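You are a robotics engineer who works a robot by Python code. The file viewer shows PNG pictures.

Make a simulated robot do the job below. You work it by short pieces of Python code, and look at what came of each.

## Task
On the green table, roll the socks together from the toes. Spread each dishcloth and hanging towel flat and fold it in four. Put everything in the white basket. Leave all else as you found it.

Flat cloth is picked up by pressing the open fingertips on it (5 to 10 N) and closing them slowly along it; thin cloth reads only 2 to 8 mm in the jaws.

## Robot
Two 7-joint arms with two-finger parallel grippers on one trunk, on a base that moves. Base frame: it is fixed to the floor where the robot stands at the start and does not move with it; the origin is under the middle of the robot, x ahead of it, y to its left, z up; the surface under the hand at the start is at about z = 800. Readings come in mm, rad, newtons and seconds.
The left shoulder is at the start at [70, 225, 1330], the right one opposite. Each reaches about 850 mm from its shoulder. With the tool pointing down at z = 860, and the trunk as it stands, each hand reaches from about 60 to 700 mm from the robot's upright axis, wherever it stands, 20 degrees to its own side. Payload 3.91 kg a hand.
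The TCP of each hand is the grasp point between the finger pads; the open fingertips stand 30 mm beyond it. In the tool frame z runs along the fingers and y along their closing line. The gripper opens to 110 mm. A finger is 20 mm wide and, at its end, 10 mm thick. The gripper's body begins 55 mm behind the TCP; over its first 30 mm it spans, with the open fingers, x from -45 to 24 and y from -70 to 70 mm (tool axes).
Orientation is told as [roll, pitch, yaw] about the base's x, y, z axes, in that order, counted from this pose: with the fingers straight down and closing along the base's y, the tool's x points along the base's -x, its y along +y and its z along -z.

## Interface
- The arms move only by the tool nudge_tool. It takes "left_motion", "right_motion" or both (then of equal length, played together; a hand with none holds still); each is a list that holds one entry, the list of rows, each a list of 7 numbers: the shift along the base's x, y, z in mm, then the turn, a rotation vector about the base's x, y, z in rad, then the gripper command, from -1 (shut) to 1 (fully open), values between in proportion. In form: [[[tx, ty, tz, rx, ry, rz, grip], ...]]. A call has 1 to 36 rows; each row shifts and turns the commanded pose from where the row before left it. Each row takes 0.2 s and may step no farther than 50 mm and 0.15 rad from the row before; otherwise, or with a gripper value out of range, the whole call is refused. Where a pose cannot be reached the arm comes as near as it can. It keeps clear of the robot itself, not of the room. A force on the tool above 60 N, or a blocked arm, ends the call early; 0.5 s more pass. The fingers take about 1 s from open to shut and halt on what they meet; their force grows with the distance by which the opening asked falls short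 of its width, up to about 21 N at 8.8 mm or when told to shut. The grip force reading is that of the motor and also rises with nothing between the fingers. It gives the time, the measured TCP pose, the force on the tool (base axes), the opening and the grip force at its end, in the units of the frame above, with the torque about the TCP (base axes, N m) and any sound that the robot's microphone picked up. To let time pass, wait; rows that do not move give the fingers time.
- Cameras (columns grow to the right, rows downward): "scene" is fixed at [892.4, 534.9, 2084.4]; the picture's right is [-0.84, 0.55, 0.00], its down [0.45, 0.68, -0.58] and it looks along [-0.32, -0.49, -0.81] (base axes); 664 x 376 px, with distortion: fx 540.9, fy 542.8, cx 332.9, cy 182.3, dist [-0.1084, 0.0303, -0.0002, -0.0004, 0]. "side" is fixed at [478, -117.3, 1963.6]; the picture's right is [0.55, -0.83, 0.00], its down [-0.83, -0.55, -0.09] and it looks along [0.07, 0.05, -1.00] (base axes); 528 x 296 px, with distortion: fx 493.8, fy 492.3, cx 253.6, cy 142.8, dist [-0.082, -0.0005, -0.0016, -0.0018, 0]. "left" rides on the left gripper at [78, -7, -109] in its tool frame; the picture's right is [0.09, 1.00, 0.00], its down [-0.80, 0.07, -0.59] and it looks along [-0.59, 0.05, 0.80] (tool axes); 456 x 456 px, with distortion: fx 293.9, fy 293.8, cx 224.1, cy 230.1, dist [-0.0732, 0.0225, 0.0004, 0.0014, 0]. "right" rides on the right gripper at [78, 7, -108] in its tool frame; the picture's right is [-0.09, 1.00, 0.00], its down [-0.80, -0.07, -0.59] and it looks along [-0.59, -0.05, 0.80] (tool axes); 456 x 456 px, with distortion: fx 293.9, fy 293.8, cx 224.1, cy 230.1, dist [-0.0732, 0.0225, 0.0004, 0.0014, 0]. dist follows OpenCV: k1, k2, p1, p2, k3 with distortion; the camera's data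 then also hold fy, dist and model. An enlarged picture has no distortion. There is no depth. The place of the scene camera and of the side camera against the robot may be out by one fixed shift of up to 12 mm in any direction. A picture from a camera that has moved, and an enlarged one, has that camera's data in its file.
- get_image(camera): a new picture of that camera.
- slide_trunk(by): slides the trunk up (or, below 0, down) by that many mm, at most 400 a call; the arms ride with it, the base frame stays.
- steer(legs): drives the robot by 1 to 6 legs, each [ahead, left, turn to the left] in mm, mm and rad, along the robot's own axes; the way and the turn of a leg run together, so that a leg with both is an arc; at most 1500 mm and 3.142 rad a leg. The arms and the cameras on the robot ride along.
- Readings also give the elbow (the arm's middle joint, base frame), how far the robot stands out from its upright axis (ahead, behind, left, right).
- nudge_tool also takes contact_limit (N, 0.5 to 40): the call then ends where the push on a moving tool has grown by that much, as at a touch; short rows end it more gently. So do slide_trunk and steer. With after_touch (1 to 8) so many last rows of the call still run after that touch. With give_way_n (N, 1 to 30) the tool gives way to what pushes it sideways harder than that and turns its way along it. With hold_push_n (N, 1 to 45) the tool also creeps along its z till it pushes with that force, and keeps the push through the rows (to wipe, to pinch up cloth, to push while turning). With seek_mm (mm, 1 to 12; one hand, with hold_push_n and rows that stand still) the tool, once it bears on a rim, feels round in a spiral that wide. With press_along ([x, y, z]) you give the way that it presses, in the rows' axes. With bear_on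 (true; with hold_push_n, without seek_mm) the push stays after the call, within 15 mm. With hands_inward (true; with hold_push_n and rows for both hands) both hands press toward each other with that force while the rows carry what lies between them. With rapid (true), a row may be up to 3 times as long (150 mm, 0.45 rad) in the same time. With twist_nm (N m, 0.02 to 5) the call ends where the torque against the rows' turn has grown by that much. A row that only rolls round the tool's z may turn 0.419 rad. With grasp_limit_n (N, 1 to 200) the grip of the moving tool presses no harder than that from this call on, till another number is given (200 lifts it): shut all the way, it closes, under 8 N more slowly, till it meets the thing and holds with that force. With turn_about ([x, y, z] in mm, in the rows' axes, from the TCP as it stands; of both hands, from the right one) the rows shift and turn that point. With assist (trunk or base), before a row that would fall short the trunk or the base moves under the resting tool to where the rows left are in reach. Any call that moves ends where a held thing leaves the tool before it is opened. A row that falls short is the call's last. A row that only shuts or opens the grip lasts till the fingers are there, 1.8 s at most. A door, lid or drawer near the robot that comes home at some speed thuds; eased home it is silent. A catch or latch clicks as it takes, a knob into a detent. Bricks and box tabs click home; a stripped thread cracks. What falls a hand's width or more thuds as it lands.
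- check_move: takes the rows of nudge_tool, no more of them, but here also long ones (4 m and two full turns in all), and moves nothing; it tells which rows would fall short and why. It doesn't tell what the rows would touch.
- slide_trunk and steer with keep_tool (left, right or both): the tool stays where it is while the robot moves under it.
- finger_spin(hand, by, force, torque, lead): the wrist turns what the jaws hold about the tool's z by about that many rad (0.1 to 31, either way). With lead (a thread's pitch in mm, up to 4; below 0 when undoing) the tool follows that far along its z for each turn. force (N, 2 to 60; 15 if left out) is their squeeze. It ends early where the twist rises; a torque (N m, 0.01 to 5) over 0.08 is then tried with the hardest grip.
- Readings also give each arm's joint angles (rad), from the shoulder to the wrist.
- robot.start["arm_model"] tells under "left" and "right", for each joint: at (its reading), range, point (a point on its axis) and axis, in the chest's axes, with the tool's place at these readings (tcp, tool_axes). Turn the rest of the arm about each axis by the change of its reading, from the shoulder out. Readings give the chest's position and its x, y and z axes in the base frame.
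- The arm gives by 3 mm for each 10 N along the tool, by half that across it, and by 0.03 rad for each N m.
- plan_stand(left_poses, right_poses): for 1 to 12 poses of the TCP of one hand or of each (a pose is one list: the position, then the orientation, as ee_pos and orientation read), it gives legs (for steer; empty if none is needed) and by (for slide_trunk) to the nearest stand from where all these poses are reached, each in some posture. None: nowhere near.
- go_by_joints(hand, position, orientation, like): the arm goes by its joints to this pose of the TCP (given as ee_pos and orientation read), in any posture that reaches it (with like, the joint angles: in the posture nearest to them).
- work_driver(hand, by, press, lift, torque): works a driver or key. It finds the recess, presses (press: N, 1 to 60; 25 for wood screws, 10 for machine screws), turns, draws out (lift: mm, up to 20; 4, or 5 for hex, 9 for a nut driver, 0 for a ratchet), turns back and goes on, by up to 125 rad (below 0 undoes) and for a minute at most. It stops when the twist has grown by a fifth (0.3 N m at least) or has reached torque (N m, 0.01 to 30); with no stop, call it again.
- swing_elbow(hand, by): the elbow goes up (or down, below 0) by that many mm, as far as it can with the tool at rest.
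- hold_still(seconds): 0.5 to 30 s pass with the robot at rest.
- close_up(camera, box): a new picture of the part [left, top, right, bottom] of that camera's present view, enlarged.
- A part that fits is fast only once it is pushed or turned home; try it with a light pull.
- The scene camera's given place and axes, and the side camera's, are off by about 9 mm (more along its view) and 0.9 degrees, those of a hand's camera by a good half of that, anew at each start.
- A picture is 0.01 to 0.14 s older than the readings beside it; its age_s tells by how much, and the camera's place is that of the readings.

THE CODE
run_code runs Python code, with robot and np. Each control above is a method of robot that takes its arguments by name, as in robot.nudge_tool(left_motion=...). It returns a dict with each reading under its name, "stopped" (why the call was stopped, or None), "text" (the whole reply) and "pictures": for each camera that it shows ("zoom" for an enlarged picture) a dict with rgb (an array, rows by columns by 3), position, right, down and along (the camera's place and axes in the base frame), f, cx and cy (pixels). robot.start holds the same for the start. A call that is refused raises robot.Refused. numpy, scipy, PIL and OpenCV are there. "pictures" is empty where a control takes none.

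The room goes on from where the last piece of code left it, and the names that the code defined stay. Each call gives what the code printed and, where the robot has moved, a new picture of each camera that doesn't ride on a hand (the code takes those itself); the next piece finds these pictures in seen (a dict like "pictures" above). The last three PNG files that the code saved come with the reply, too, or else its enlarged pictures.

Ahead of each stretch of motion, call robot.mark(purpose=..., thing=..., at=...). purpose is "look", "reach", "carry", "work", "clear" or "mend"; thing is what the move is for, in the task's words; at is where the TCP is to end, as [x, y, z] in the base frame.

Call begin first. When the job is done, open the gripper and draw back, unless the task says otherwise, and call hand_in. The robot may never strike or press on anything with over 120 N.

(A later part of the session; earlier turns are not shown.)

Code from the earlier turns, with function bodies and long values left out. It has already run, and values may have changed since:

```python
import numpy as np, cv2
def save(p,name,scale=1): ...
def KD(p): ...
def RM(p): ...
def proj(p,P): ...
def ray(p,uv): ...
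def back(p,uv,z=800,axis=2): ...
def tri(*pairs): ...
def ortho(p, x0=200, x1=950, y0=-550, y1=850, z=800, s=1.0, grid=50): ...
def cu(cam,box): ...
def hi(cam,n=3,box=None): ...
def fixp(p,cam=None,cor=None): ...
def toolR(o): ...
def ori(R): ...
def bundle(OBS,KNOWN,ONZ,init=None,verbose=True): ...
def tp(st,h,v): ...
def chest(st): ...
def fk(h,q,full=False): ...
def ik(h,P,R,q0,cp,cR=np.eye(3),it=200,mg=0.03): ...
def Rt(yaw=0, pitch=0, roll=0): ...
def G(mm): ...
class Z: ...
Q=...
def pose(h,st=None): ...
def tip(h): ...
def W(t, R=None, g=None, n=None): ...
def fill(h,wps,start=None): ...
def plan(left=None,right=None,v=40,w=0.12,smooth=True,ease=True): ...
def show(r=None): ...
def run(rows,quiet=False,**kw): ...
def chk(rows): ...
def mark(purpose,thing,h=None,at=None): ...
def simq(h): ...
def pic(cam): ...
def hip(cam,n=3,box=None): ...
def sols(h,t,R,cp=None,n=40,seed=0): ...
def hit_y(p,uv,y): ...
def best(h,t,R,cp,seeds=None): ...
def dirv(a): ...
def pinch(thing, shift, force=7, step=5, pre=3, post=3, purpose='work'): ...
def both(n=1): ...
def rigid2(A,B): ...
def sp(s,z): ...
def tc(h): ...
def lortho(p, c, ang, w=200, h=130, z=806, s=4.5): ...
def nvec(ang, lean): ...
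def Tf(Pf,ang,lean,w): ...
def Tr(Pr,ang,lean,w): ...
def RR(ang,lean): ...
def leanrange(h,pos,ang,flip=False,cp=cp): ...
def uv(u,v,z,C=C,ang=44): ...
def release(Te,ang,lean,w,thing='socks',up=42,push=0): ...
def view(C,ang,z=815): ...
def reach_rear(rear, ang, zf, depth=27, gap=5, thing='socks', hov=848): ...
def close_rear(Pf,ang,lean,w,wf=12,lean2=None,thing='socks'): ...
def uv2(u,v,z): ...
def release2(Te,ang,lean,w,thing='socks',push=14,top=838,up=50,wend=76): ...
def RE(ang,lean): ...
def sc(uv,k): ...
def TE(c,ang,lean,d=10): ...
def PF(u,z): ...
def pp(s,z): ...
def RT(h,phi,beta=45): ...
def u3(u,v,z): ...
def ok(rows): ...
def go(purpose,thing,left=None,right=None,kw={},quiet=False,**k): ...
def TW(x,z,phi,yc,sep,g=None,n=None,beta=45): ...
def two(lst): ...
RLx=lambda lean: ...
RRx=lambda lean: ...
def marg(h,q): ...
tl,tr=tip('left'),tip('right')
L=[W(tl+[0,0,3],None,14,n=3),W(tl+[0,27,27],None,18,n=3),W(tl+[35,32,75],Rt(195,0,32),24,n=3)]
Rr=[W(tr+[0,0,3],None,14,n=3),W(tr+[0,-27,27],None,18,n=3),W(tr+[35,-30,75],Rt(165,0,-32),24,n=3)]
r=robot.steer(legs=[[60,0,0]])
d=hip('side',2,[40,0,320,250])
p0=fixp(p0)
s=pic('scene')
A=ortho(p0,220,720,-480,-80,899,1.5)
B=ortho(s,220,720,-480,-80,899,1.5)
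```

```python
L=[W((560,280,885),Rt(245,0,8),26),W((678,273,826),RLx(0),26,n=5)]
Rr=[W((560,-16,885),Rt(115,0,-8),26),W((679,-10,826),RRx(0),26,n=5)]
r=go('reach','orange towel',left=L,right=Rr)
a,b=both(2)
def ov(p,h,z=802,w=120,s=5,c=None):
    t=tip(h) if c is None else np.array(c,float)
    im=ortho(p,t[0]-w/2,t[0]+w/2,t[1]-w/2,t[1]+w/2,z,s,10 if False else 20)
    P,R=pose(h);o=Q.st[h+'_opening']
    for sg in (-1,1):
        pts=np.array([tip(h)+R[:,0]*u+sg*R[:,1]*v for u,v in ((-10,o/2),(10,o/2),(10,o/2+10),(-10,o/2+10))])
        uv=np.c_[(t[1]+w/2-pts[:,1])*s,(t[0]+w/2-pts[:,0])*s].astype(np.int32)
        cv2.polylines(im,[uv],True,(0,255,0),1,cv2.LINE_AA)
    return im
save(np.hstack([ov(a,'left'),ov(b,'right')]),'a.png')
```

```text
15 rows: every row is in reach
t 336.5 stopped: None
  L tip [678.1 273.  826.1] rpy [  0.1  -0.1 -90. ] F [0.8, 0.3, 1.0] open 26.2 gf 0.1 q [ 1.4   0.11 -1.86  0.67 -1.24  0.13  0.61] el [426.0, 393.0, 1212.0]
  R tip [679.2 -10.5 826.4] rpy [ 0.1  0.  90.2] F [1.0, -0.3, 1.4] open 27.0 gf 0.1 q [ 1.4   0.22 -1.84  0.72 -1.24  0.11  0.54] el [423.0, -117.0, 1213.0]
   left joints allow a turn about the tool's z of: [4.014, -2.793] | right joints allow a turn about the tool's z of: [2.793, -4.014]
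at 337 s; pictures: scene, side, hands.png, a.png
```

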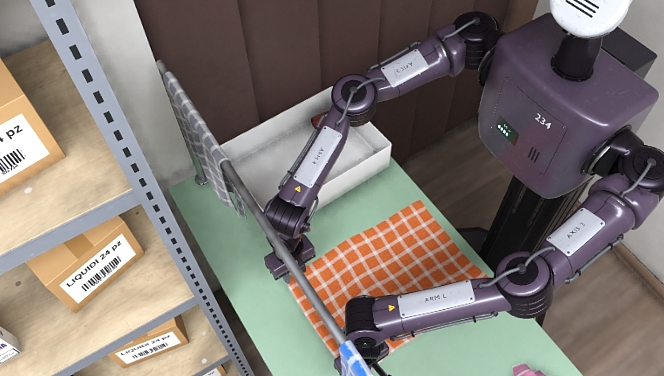

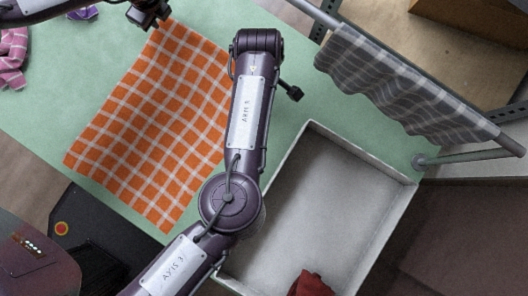

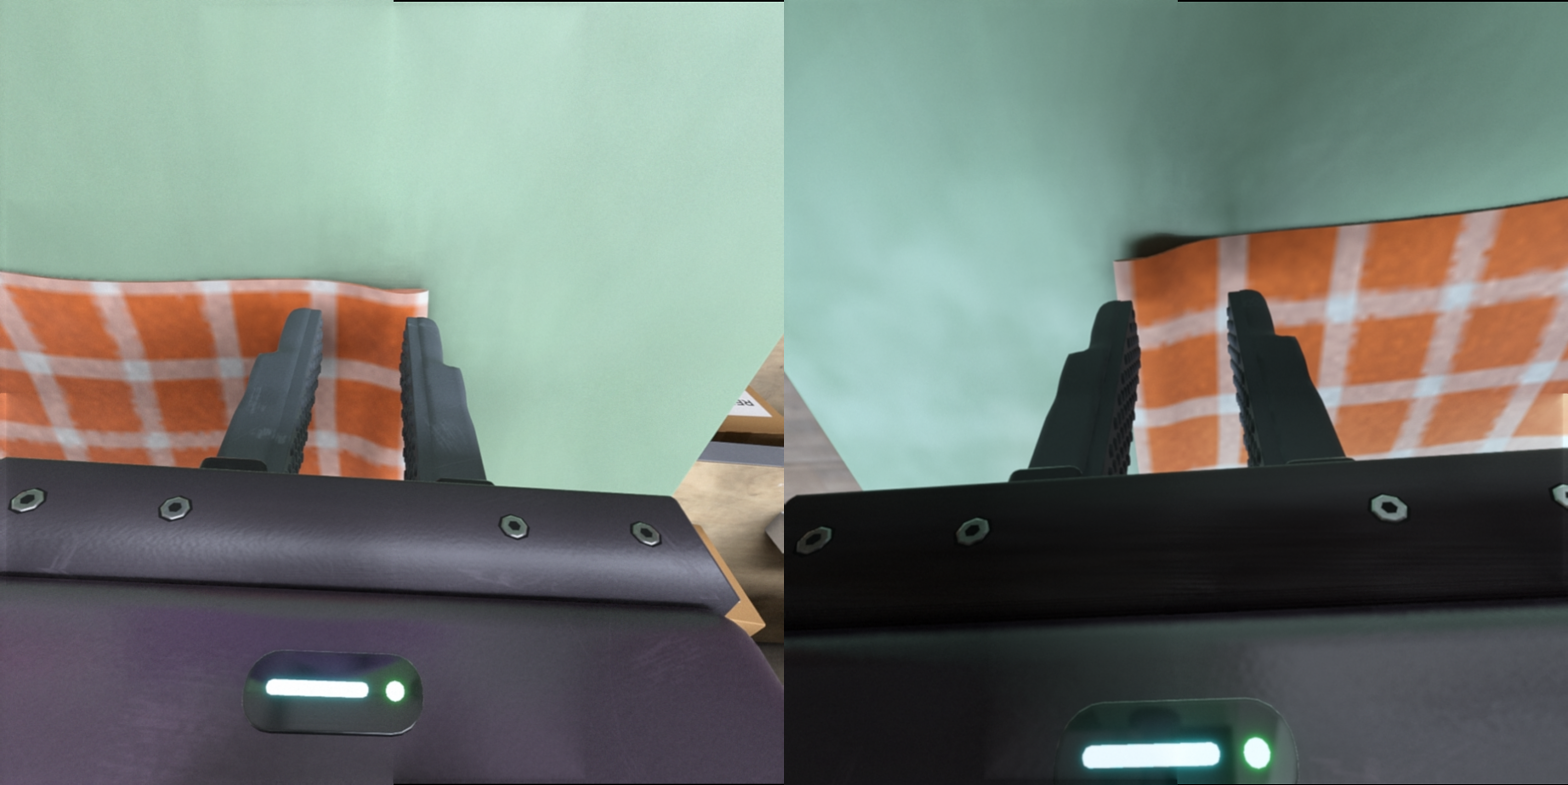

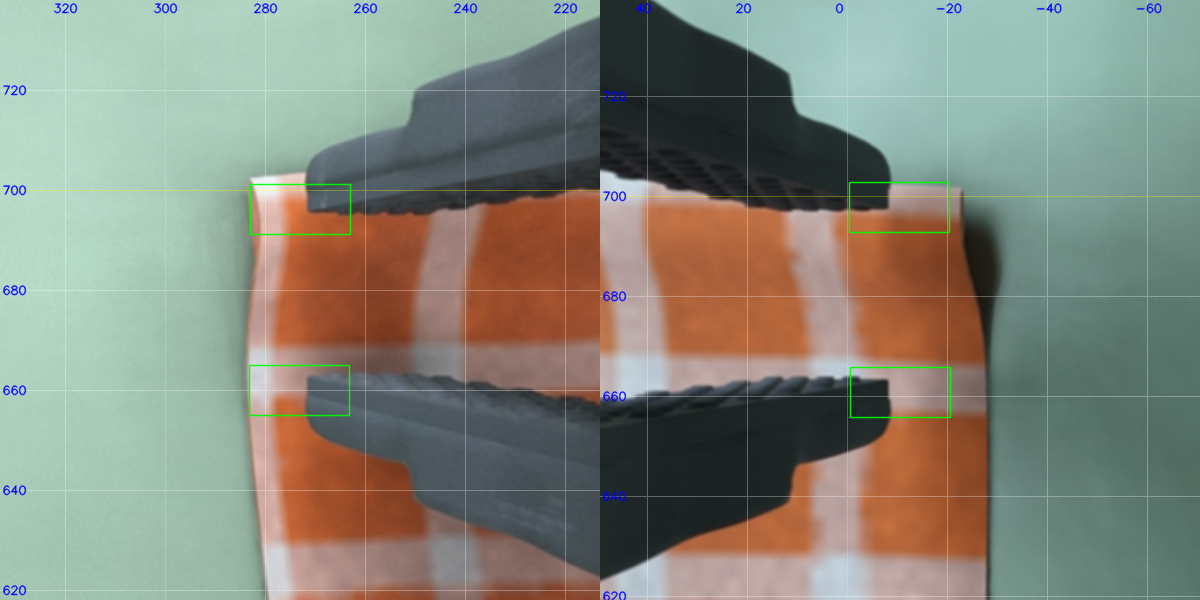

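```python
r=go('reach','orange towel',left=[W((678,271,802),RLx(0),26,n=3)],right=[W((679,-15,802),RRx(0),26,n=3)],quiet=True)
r=pinch('orange towel',{'left':(-13,0,0),'right':(-13,0,0)},force=7,step=5,pre=3,post=3)
a,b=both(2)
```

```text
3 rows: every row is in reach
t 340.8 stopped: None
  L tip [664.4 270.7 803. ] rpy [  0.2  -0.1 -90.2] F [3.8, -2.2, 7.1] open 1.9 gf 18.2 q [ 1.36  0.14 -1.85  0.72 -1.2   0.09  0.63] el [423.0, 400.0, 1199.0]
  R tip [665.6 -13.6 801.9] rpy [-0.3 -0.5 89.7] F [1.4, 2.2, 7.6] open 6.5 gf 5.2 q [ 1.35  0.26 -1.82  0.79 -1.19  0.06  0.57] el [417.0, -131.0, 1200.0]
   left joints allow a turn about the tool's z of: [4.014, -2.793] | right joints allow a turn about the tool's z of: [2.793, -4.014]
at 341 s; pictures: scene, side, hands.png
```

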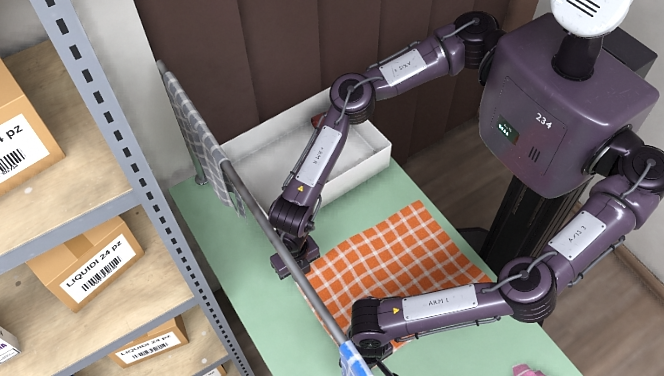

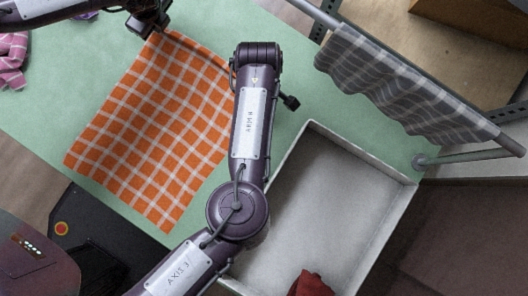

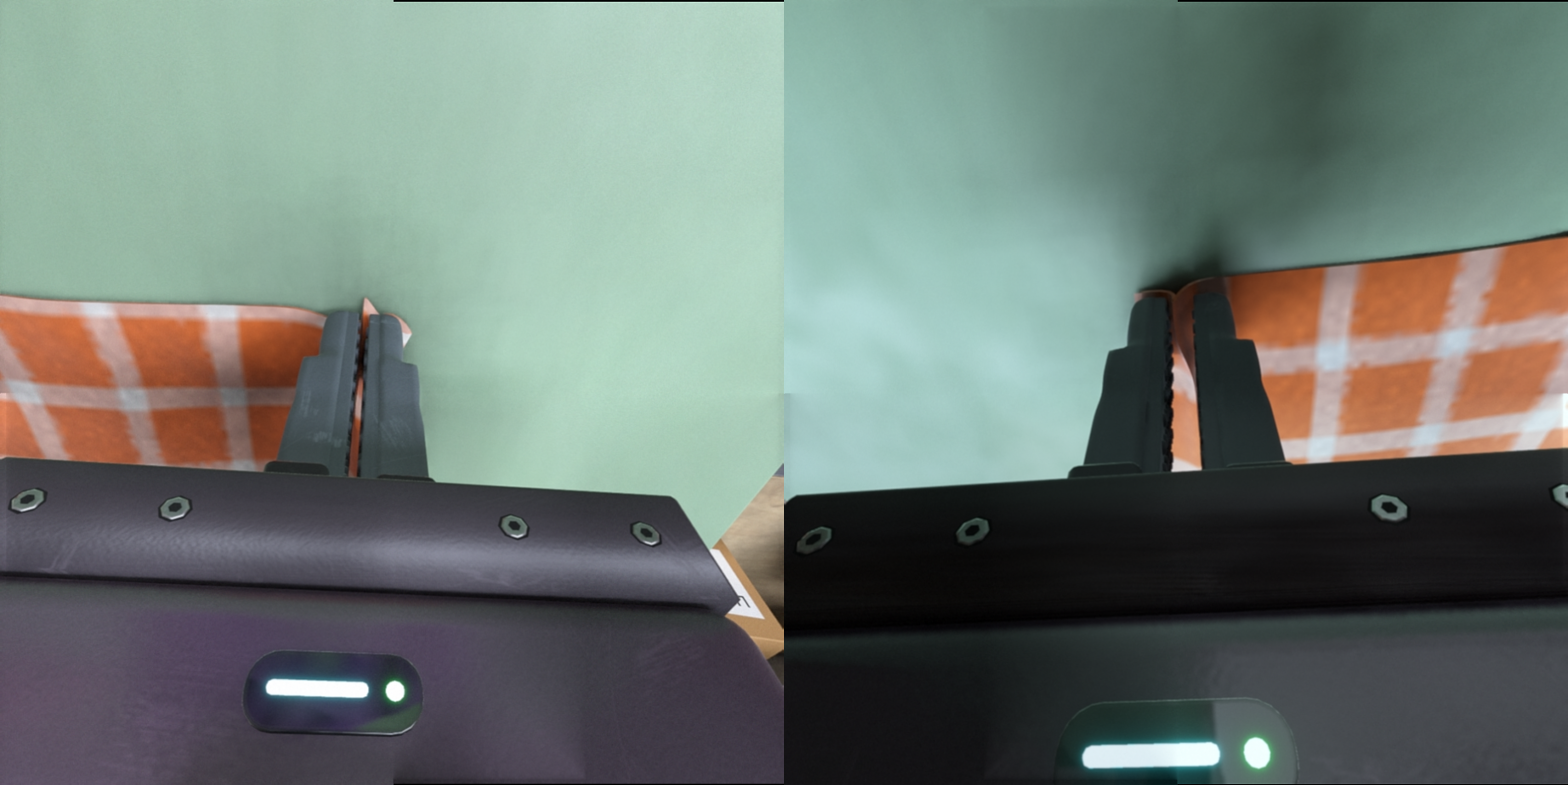

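```python
A=hip('left',5,[165,150,255,240]);B=hip('right',5,[185,145,275,235])
save(np.hstack([cv2.resize(A['rgb'],(600,600)),np.clip(cv2.resize(B['rgb'],(600,600))*1.6,0,255).astype(np.uint8)]),'a.png')
save(hip('side',4,[110,0,260,100]),'b.png')
save(hip('scene',5,[270,230,400,376]),'c.png')
```

```text
at 341 s; pictures: a.png, b.png, c.png
```

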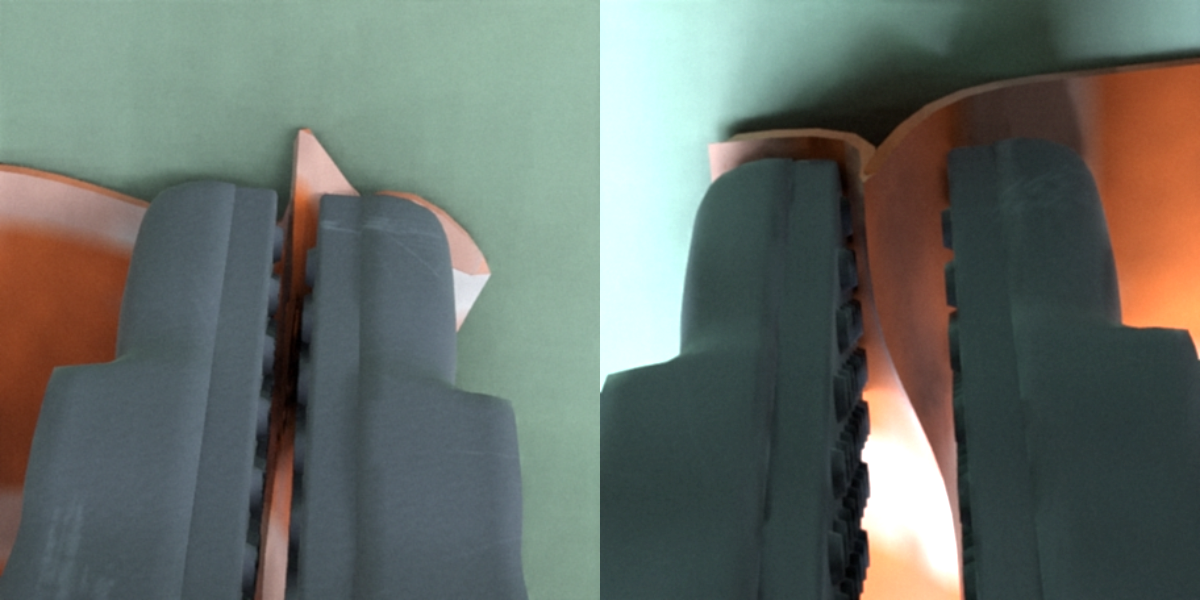

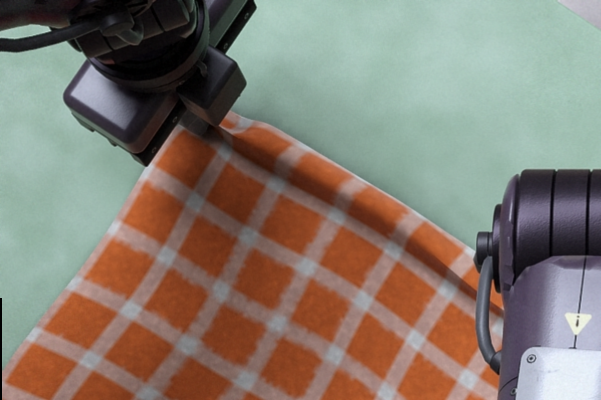

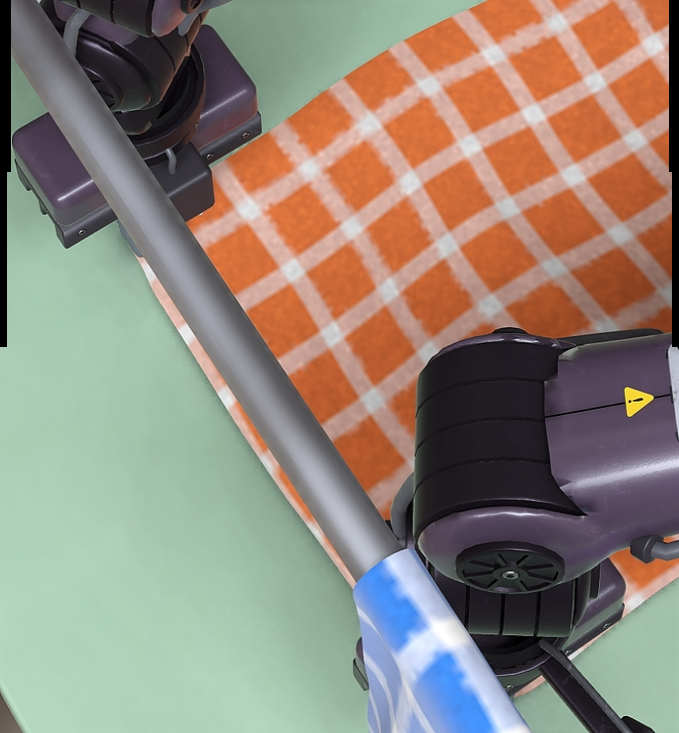

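```python
mark('work','orange towel',at=pose('right')[0])
r=run({'right':[[0,0,0,0,0,0,-1]]*2})
if r['right_opening']<4.5:
    L=[W((630,271,865),RLx(0),0,n=3),W((500,271,935),RLx(0)),W((370,271,890),RLx(5)),W((305,271,832),RLx(10),n=3)]
    Rr=[W((630,-13,865),RRx(0),0,n=3),W((500,-12,935),RRx(0)),W((370,-10,890),RRx(5)),W((305,-9,832),RRx(10),n=3)]
    r=go('work','orange towel',left=L,right=Rr,v=35)
a,b=both(2)
save(ortho(pic('side'),220,780,-100,360,802,1.5),'b.png')
```

```text
t 341.3 stopped: None
  L tip [664.5 270.8 802.9] rpy [  0.2  -0.1 -90.2] F [3.6, -2.3, 8.3] open 1.9 gf 18.3 q [ 1.36  0.13 -1.86  0.72 -1.2   0.09  0.63] el [423.0, 400.0, 1199.0]
  R tip [665.6 -13.6 801.9] rpy [-0.3 -0.5 89.7] F [1.6, 2.1, 7.4] open 6.5 gf 5.1 q [ 1.35  0.26 -1.82  0.78 -1.19  0.07  0.57] el [417.0, -131.0, 1200.0]
   right joints allow a turn about the tool's z of: [2.793, -4.014]
at 341 s; pictures: scene, side, hands.png, b.png
```

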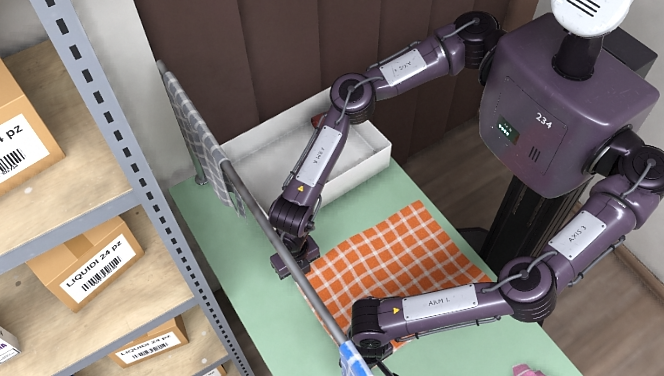

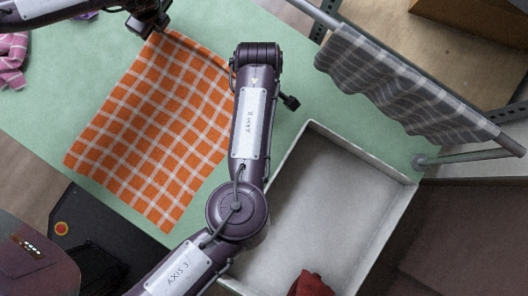

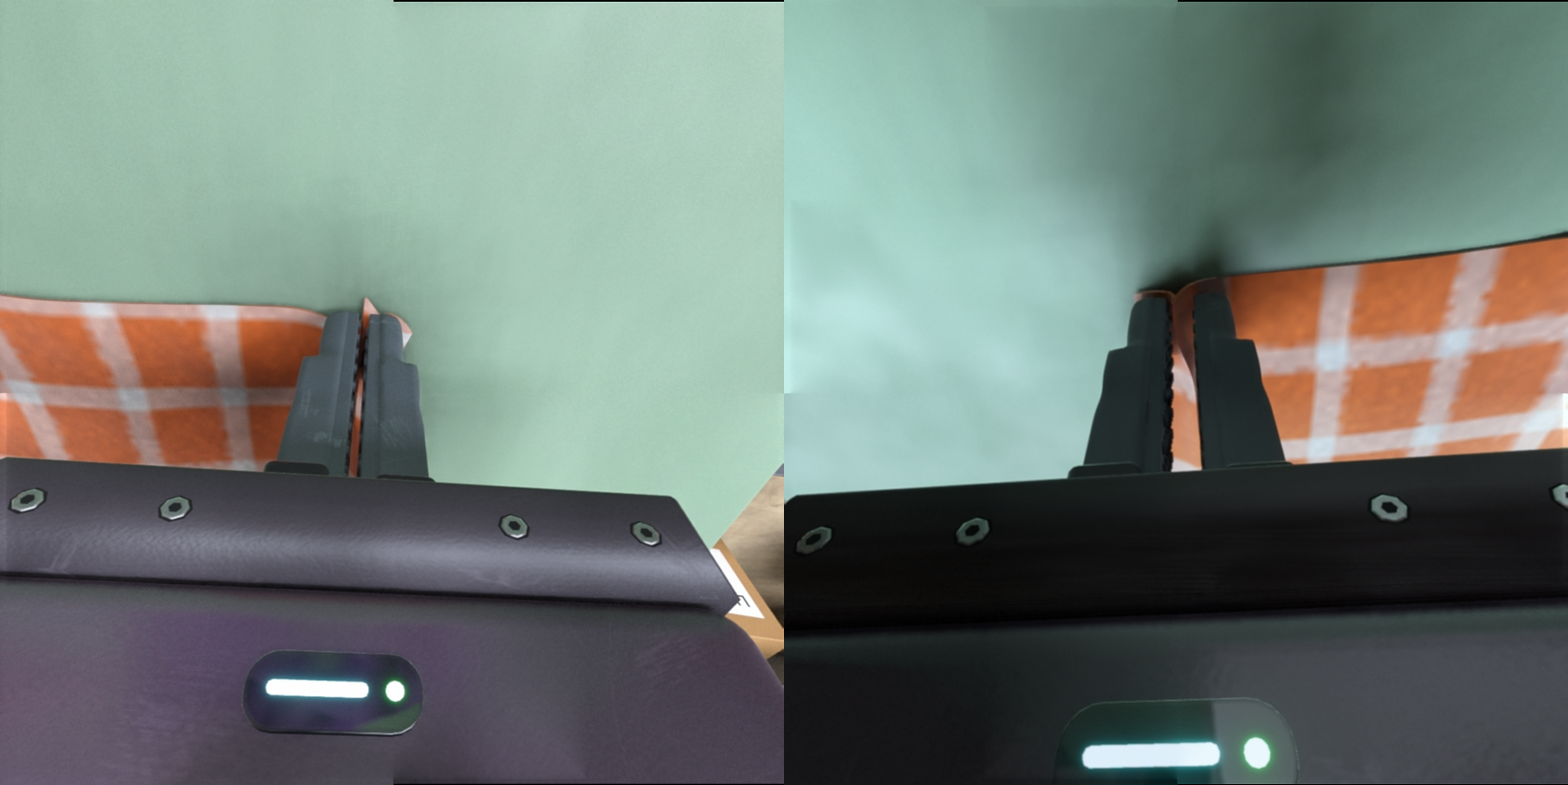

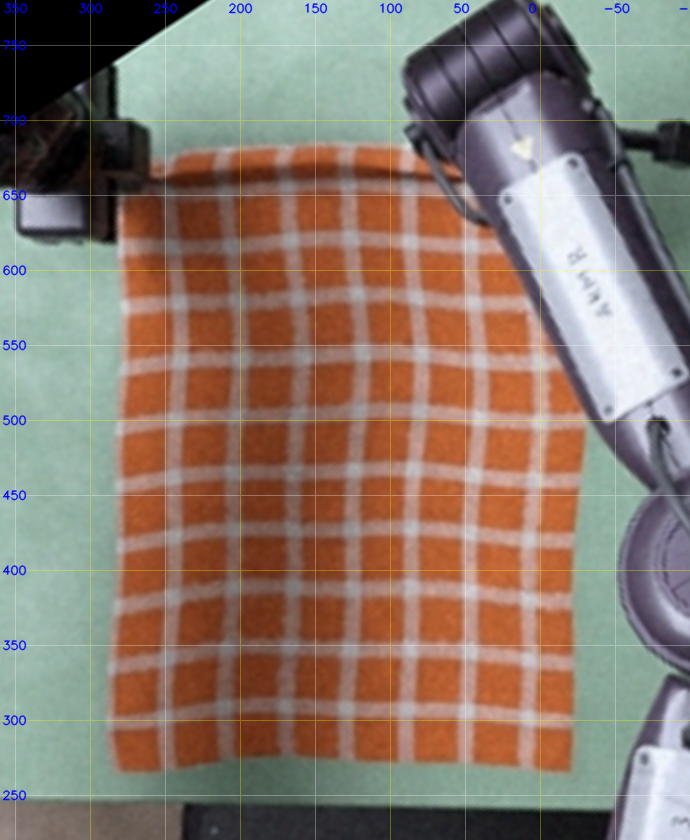

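```python
mark('work','orange towel',at=pose('right')[0]+[0,0,3])
r=run({'left':[[0,0,1.5,0,0,0,-1]]*2+[[0,0,0,0,0,0,-1]],'right':[[0,0,1.5,0,0,0,-1]]*2+[[0,0,0,0,0,0,-1]]})
B=hip('right',5,[185,145,275,235]);save(np.clip(cv2.resize(B['rgb'],(600,600))*1.6,0,255).astype(np.uint8),'a.png')
```

```text
t 342.5 stopped: None
  L tip [664.1 271.3 803.5] rpy [  0.    0.  -90.2] F [2.7, -2.8, 2.9] open 1.9 gf 18.2 q [ 1.36  0.14 -1.85  0.73 -1.2   0.08  0.63] el [423.0, 401.0, 1199.9]
  R tip [664.7 -14.  802.2] rpy [ 0.2 -0.2 89.7] F [0.6, 1.4, 3.4] open 2.4 gf 20.9 q [ 1.36  0.26 -1.82  0.78 -1.2   0.07  0.57] el [418.0, -130.0, 1200.0]
   left joints allow a turn about the tool's z of: [4.014, -2.793] | right joints allow a turn about the tool's z of: [2.793, -4.014]
at 343 s; pictures: scene, side, a.png
```

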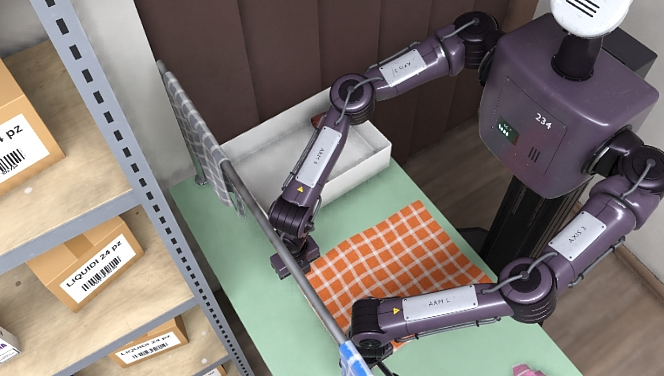

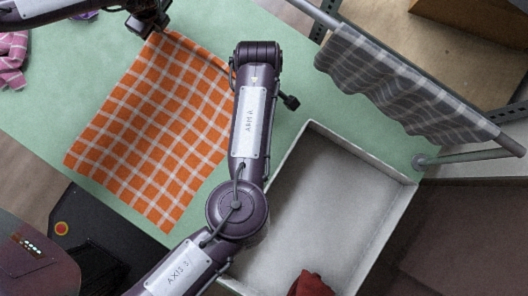

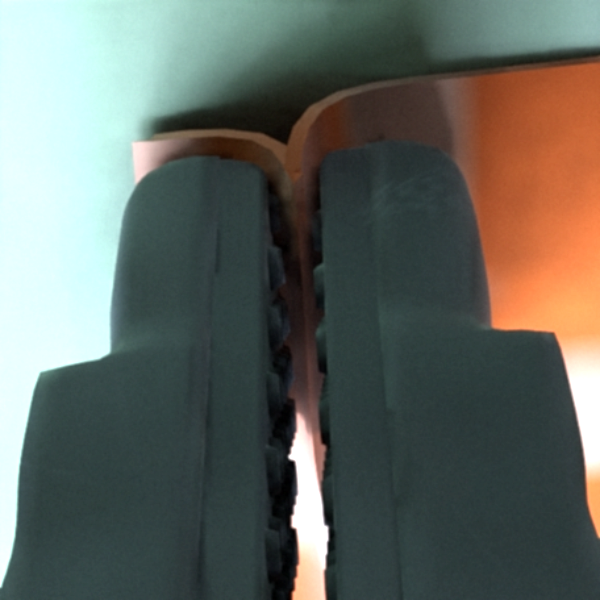

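```python
L=[W((635,271,860),RLx(0),0,n=3),W((500,271,935),RLx(0)),W((370,271,890),RLx(5)),W((305,271,832),RLx(10),n=3)]
Rr=[W((635,-13,860),RRx(0),0,n=3),W((500,-12,935),RRx(0)),W((370,-10,890),RRx(5)),W((305,-9,832),RRx(10),n=3)]
r=go('work','orange towel',left=L,right=Rr,v=35)
a,b=both(2)
save(np.hstack([ov(a,'left',w=160,s=4),ov(b,'right',w=160,s=4)]),'a.png')
save(ortho(pic('side'),220,780,-100,360,802,1.5),'b.png')
```

```text
16 rows: every row is in reach
t 346.8 stopped: None
  L tip [305.3 271.6 831.9] rpy [  9.8   0.1 -89.6] F [1.6, -1.3, 2.3] open 1.9 gf 17.8 q [ 1.5   0.45 -2.22  2.37 -1.16 -0.69  1.86] el [407.0, 494.0, 1236.0]
  R tip [305.6  -9.6 830.9] rpy [-10.1   0.3  90.2] F [0.5, -1.7, 0.8] open 2.4 gf 20.3 q [ 1.42  0.77 -2.19  2.42 -1.13 -0.78  1.54] el [353.0, -268.0, 1222.0]
   left joints allow a turn about the tool's z of: [5.061, -1.222] | right joints allow a turn about the tool's z of: [1.571, -4.712]
at 347 s; pictures: scene, side, hands.png, a.png, b.png
```

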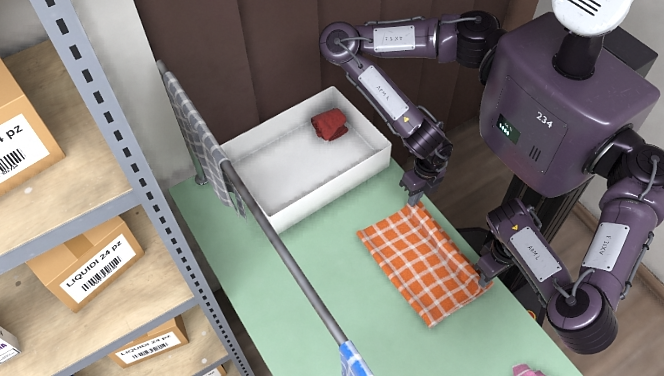

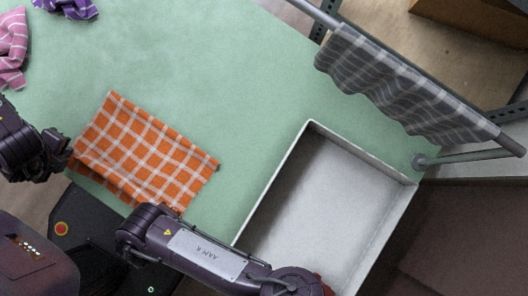

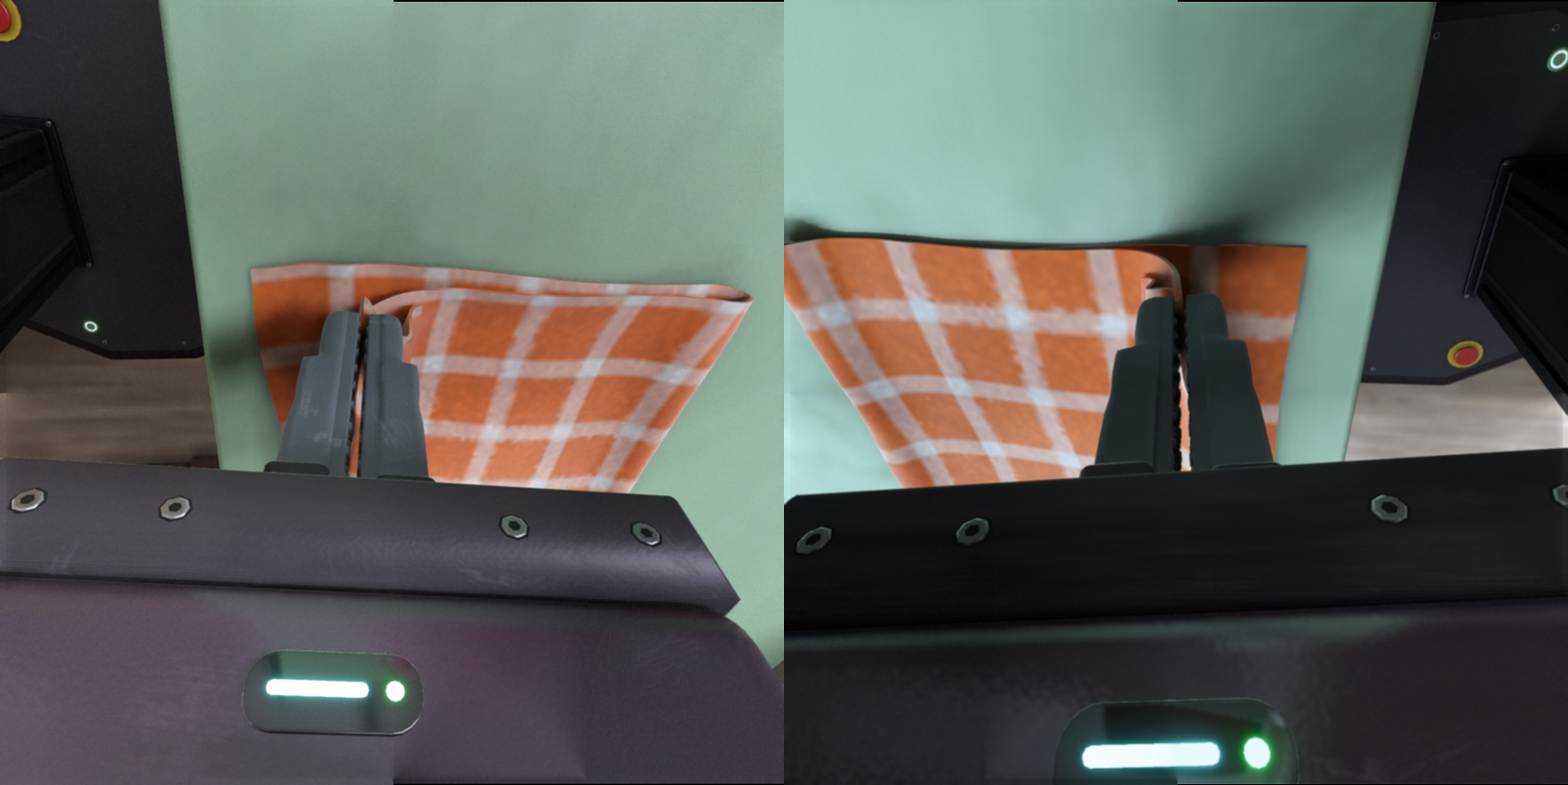

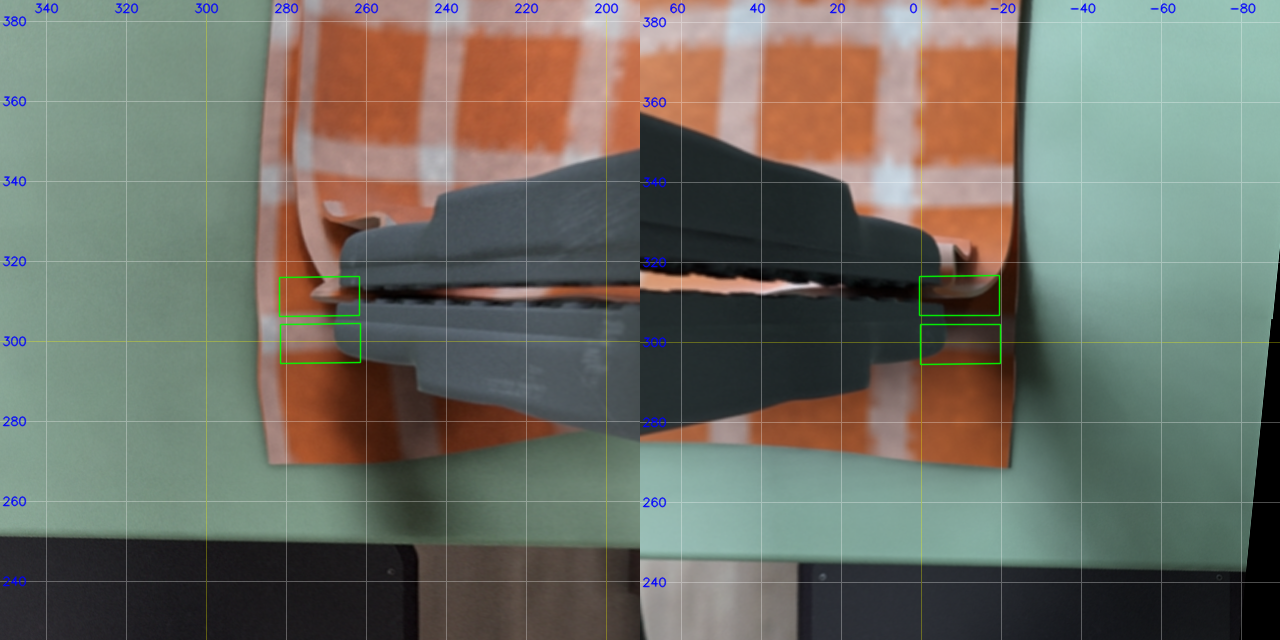

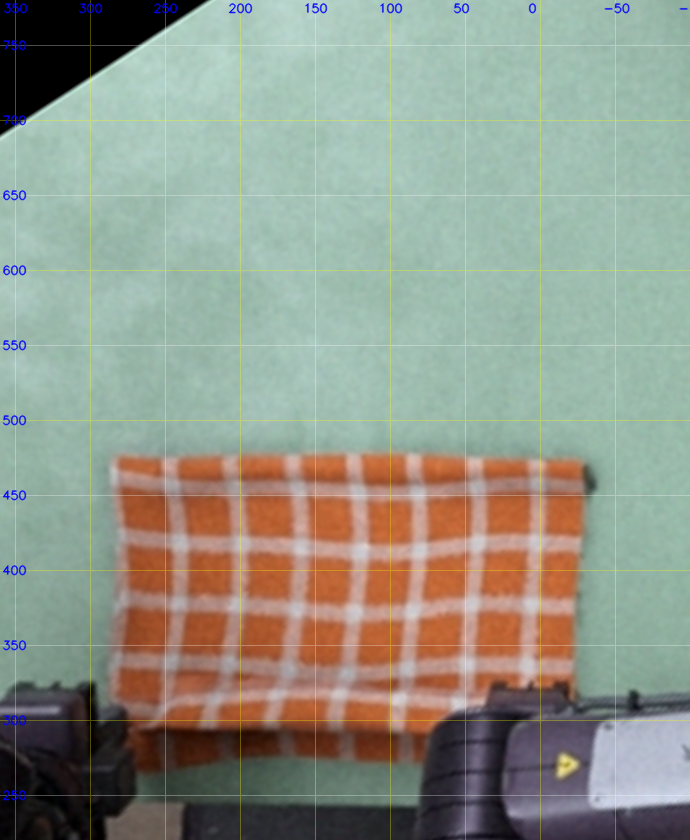

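```python
L=[W((301,273,812),RLx(12),0,n=3),W((296,273,816),RLx(12),30,n=3),W((290,274,832),RLx(10),34,n=3)]
Rr=[W((301,-9,812),RRx(12),0,n=3),W((296,-9,816),RRx(12),30,n=3),W((290,-9,832),RRx(10),34,n=3)]
r=go('work','orange towel',left=L,right=Rr,v=35)
a,b=both(2)
save(ortho(hip('scene',3,[340,180,520,340]),220,520,-80,340,804,2.2),'b.png')
```

```text
10 rows: every row is in reach
t 349.2 stopped: None
  L tip [290.7 273.  831.8] rpy [ 10.1   0.2 -90.1] F [1.4, -0.4, 1.1] open 33.8 gf 0.2 q [ 1.45  0.44 -2.21  2.39 -1.22 -0.74  1.91] el [406.0, 491.0, 1223.0]
  R tip [290.4  -9.7 832.5] rpy [-10.3   0.1  90.1] F [0.4, -0.6, -0.5] open 33.5 gf 0.1 q [ 1.33  0.79 -2.13  2.45 -1.2  -0.85  1.58] el [345.0, -272.0, 1205.0]
   left joints allow a turn about the tool's z of: [5.061, -1.222] | right joints allow a turn about the tool's z of: [1.396, -4.712]
at 349 s; pictures: scene, side, hands.png, b.png
```

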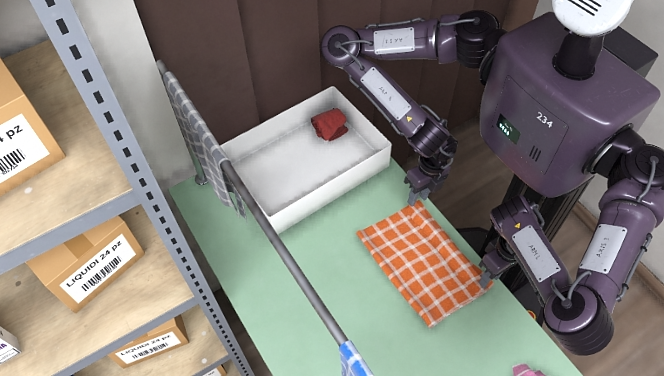

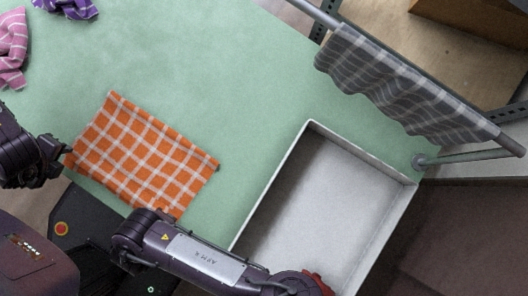

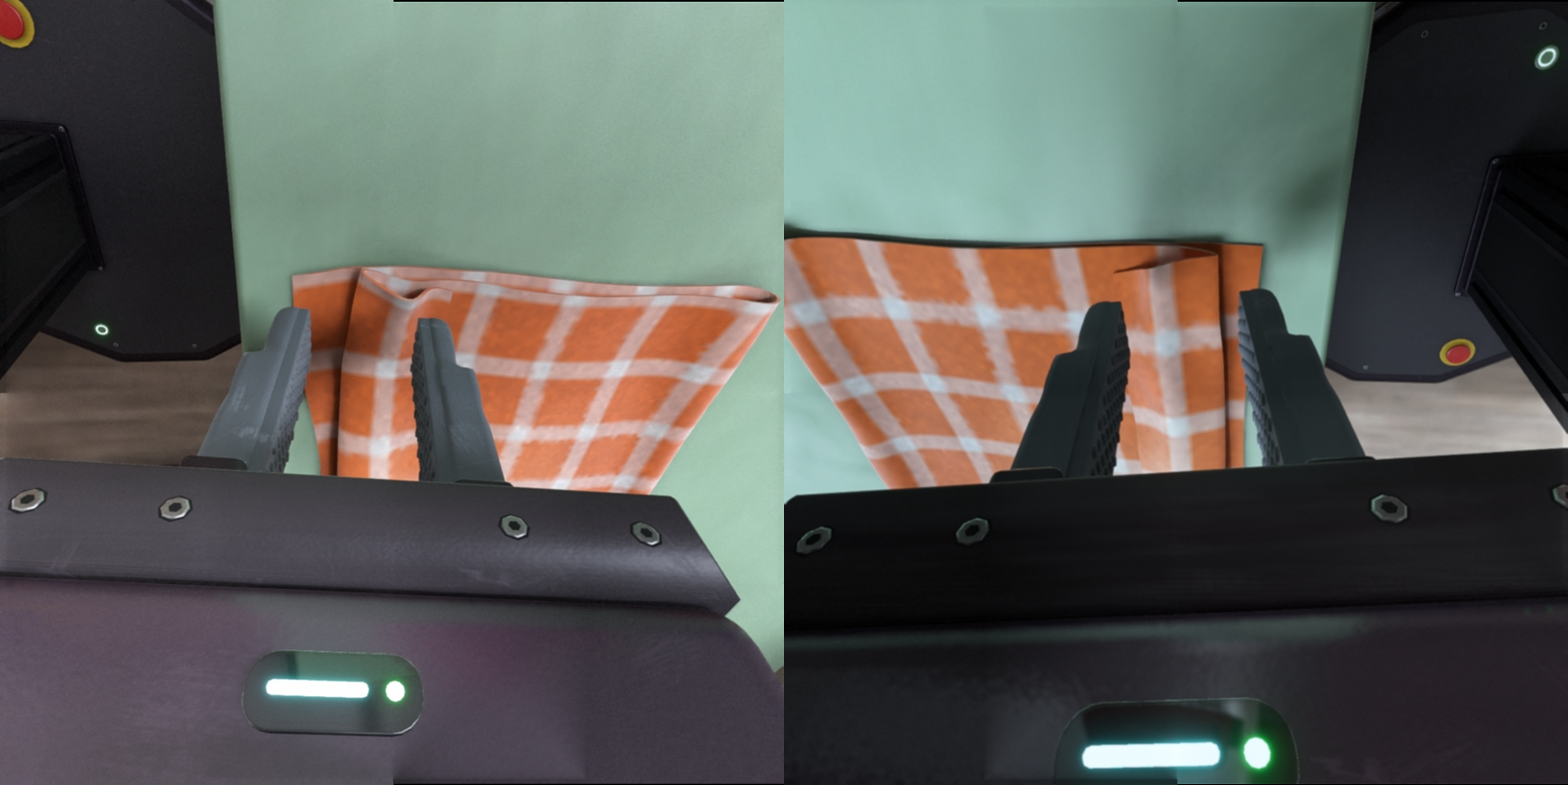

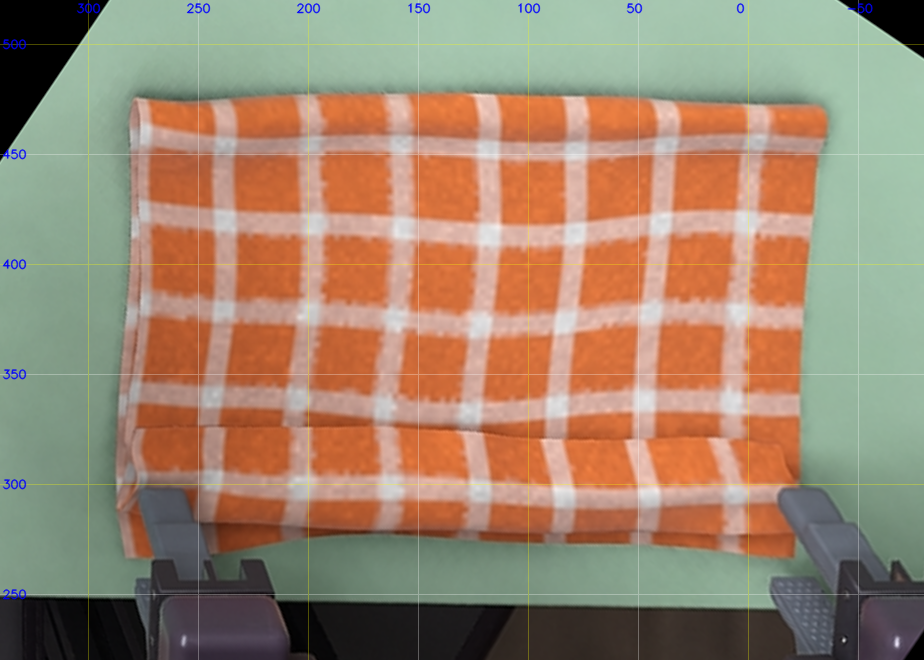

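```python
A=hip('left',4,[180,130,294,244]);B=hip('right',4,[170,115,284,229])
S=hip('scene',6,[455,255,510,310]);S2=hip('scene',6,[385,190,440,245])
print([p['rgb'].shape for p in (A,B,S,S2)])
save(np.hstack([A['rgb'],B['rgb']]),'a.png');save(S,'b.png');save(S2,'c.png')
```

```text
[(456, 456, 3), (456, 455, 3), (377, 664, 3), (377, 664, 3)]
at 349 s; pictures: a.png, b.png, c.png
```

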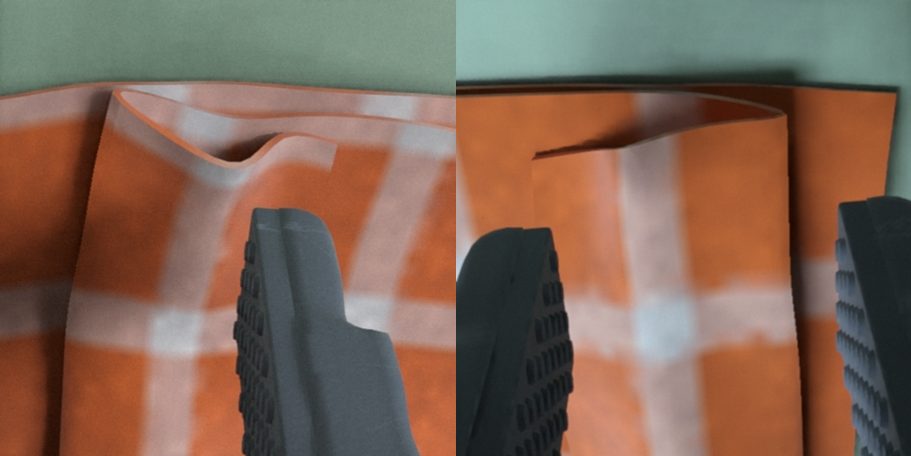

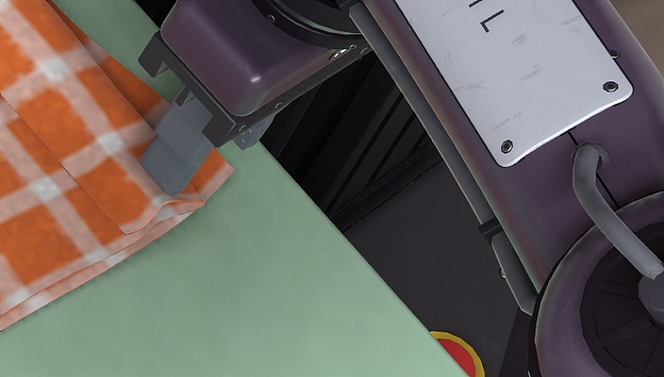

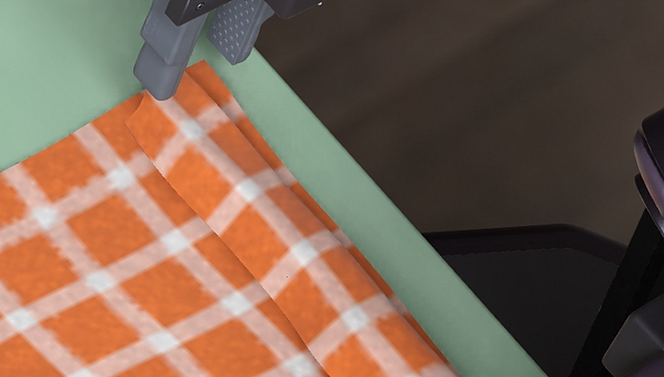

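```python
print('L corner',tri((A,(334,143)),(S,(127,235))),'L kink',tri((A,(232,163)),(S,(162,206))),'L crease',tri((A,(115,92)),(S,(205,204))))
for uv in ((334,143),(232,163),(115,92),(280,136)): print(back(A,np.array(uv,float),283,1).round(1))
print('R corner',tri((B,(78,156)),(S2,(126,122))), 'R bottom corner',tri((B,(440,93)),(S2,(205,61))))
for uv in ((78,156),(175,147),(330,115)): print(back(B,np.array(uv,float),-22,1).round(1))
```

```text
L corner (array([328.4, 281.4, 811. ]), [0.5, 0.5]) L kink (array([310.6, 281.4, 818.1]), [0.5, 0.5]) L crease (array([293.1, 290.4, 814.4]), [0.7, 0.7])
[327.7 283.  813.2]
[310.1 283.  820.3]
[296.5 283.  794.2]
[319.7 283.  810.8]
R corner (array([318.8, -14.2, 805. ]), [1.3, 1.3]) R bottom corner (array([266.5, -20.9, 801.3]), [1.3, 1.3])
[313.6 -22.  822.1]
[301.  -22.  819.7]
[281.8 -22.  809.5]
at 349 s; pictures: none, as the robot has not moved
```

```python
L=[W((309,271,828),RLx(0),50,n=3),W((309,271,807),RLx(0),50,n=3),W((285,271,807),RLx(0),0,n=8),W(None,n=2)]
Rr=[W((301,-9,828),RRx(0),50,n=3),W((301,-9,807),RRx(0),50,n=3),W((277,-9,807),RRx(0),0,n=8),W(None,n=2)]
r=go('mend','orange towel',left=L,right=Rr,smooth=False,ease=False)
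def bites(k=4):
    A=hip('left',k,[155,130,269,244]);B=hip('right',k,[170,115,284,229])
    save(np.hstack([cv2.resize(A['rgb'],(600,600)),cv2.resize(B['rgb'],(600,600))]),'bites.png');return A,B
bites();save(hip('scene',3,[340,180,520,340]),'b.png')
```

```text
16 rows: every row is in reach
t 352.5 stopped: None
  L tip [284.7 271.6 807.1] rpy [ -0.1  -0.2 -90.2] F [1.8, -1.2, 2.8] open 2.7 gf 17.6 q [ 1.43  0.53 -2.2   2.28 -1.07 -0.54  1.65] el [394.0, 516.0, 1218.0]
  R tip [276.3  -8.4 806.7] rpy [ 0.4 -0.2 89.6] F [-0.8, -0.7, 1.1] open 8.6 gf 19.2 q [ 1.3   0.81 -2.12  2.34 -1.12 -0.63  1.43] el [339.0, -277.0, 1200.0]
   left joints allow a turn about the tool's z of: [4.712, -1.396] | right joints allow a turn about the tool's z of: [1.571, -4.538]
at 353 s; pictures: scene, side, bites.png, b.png
```

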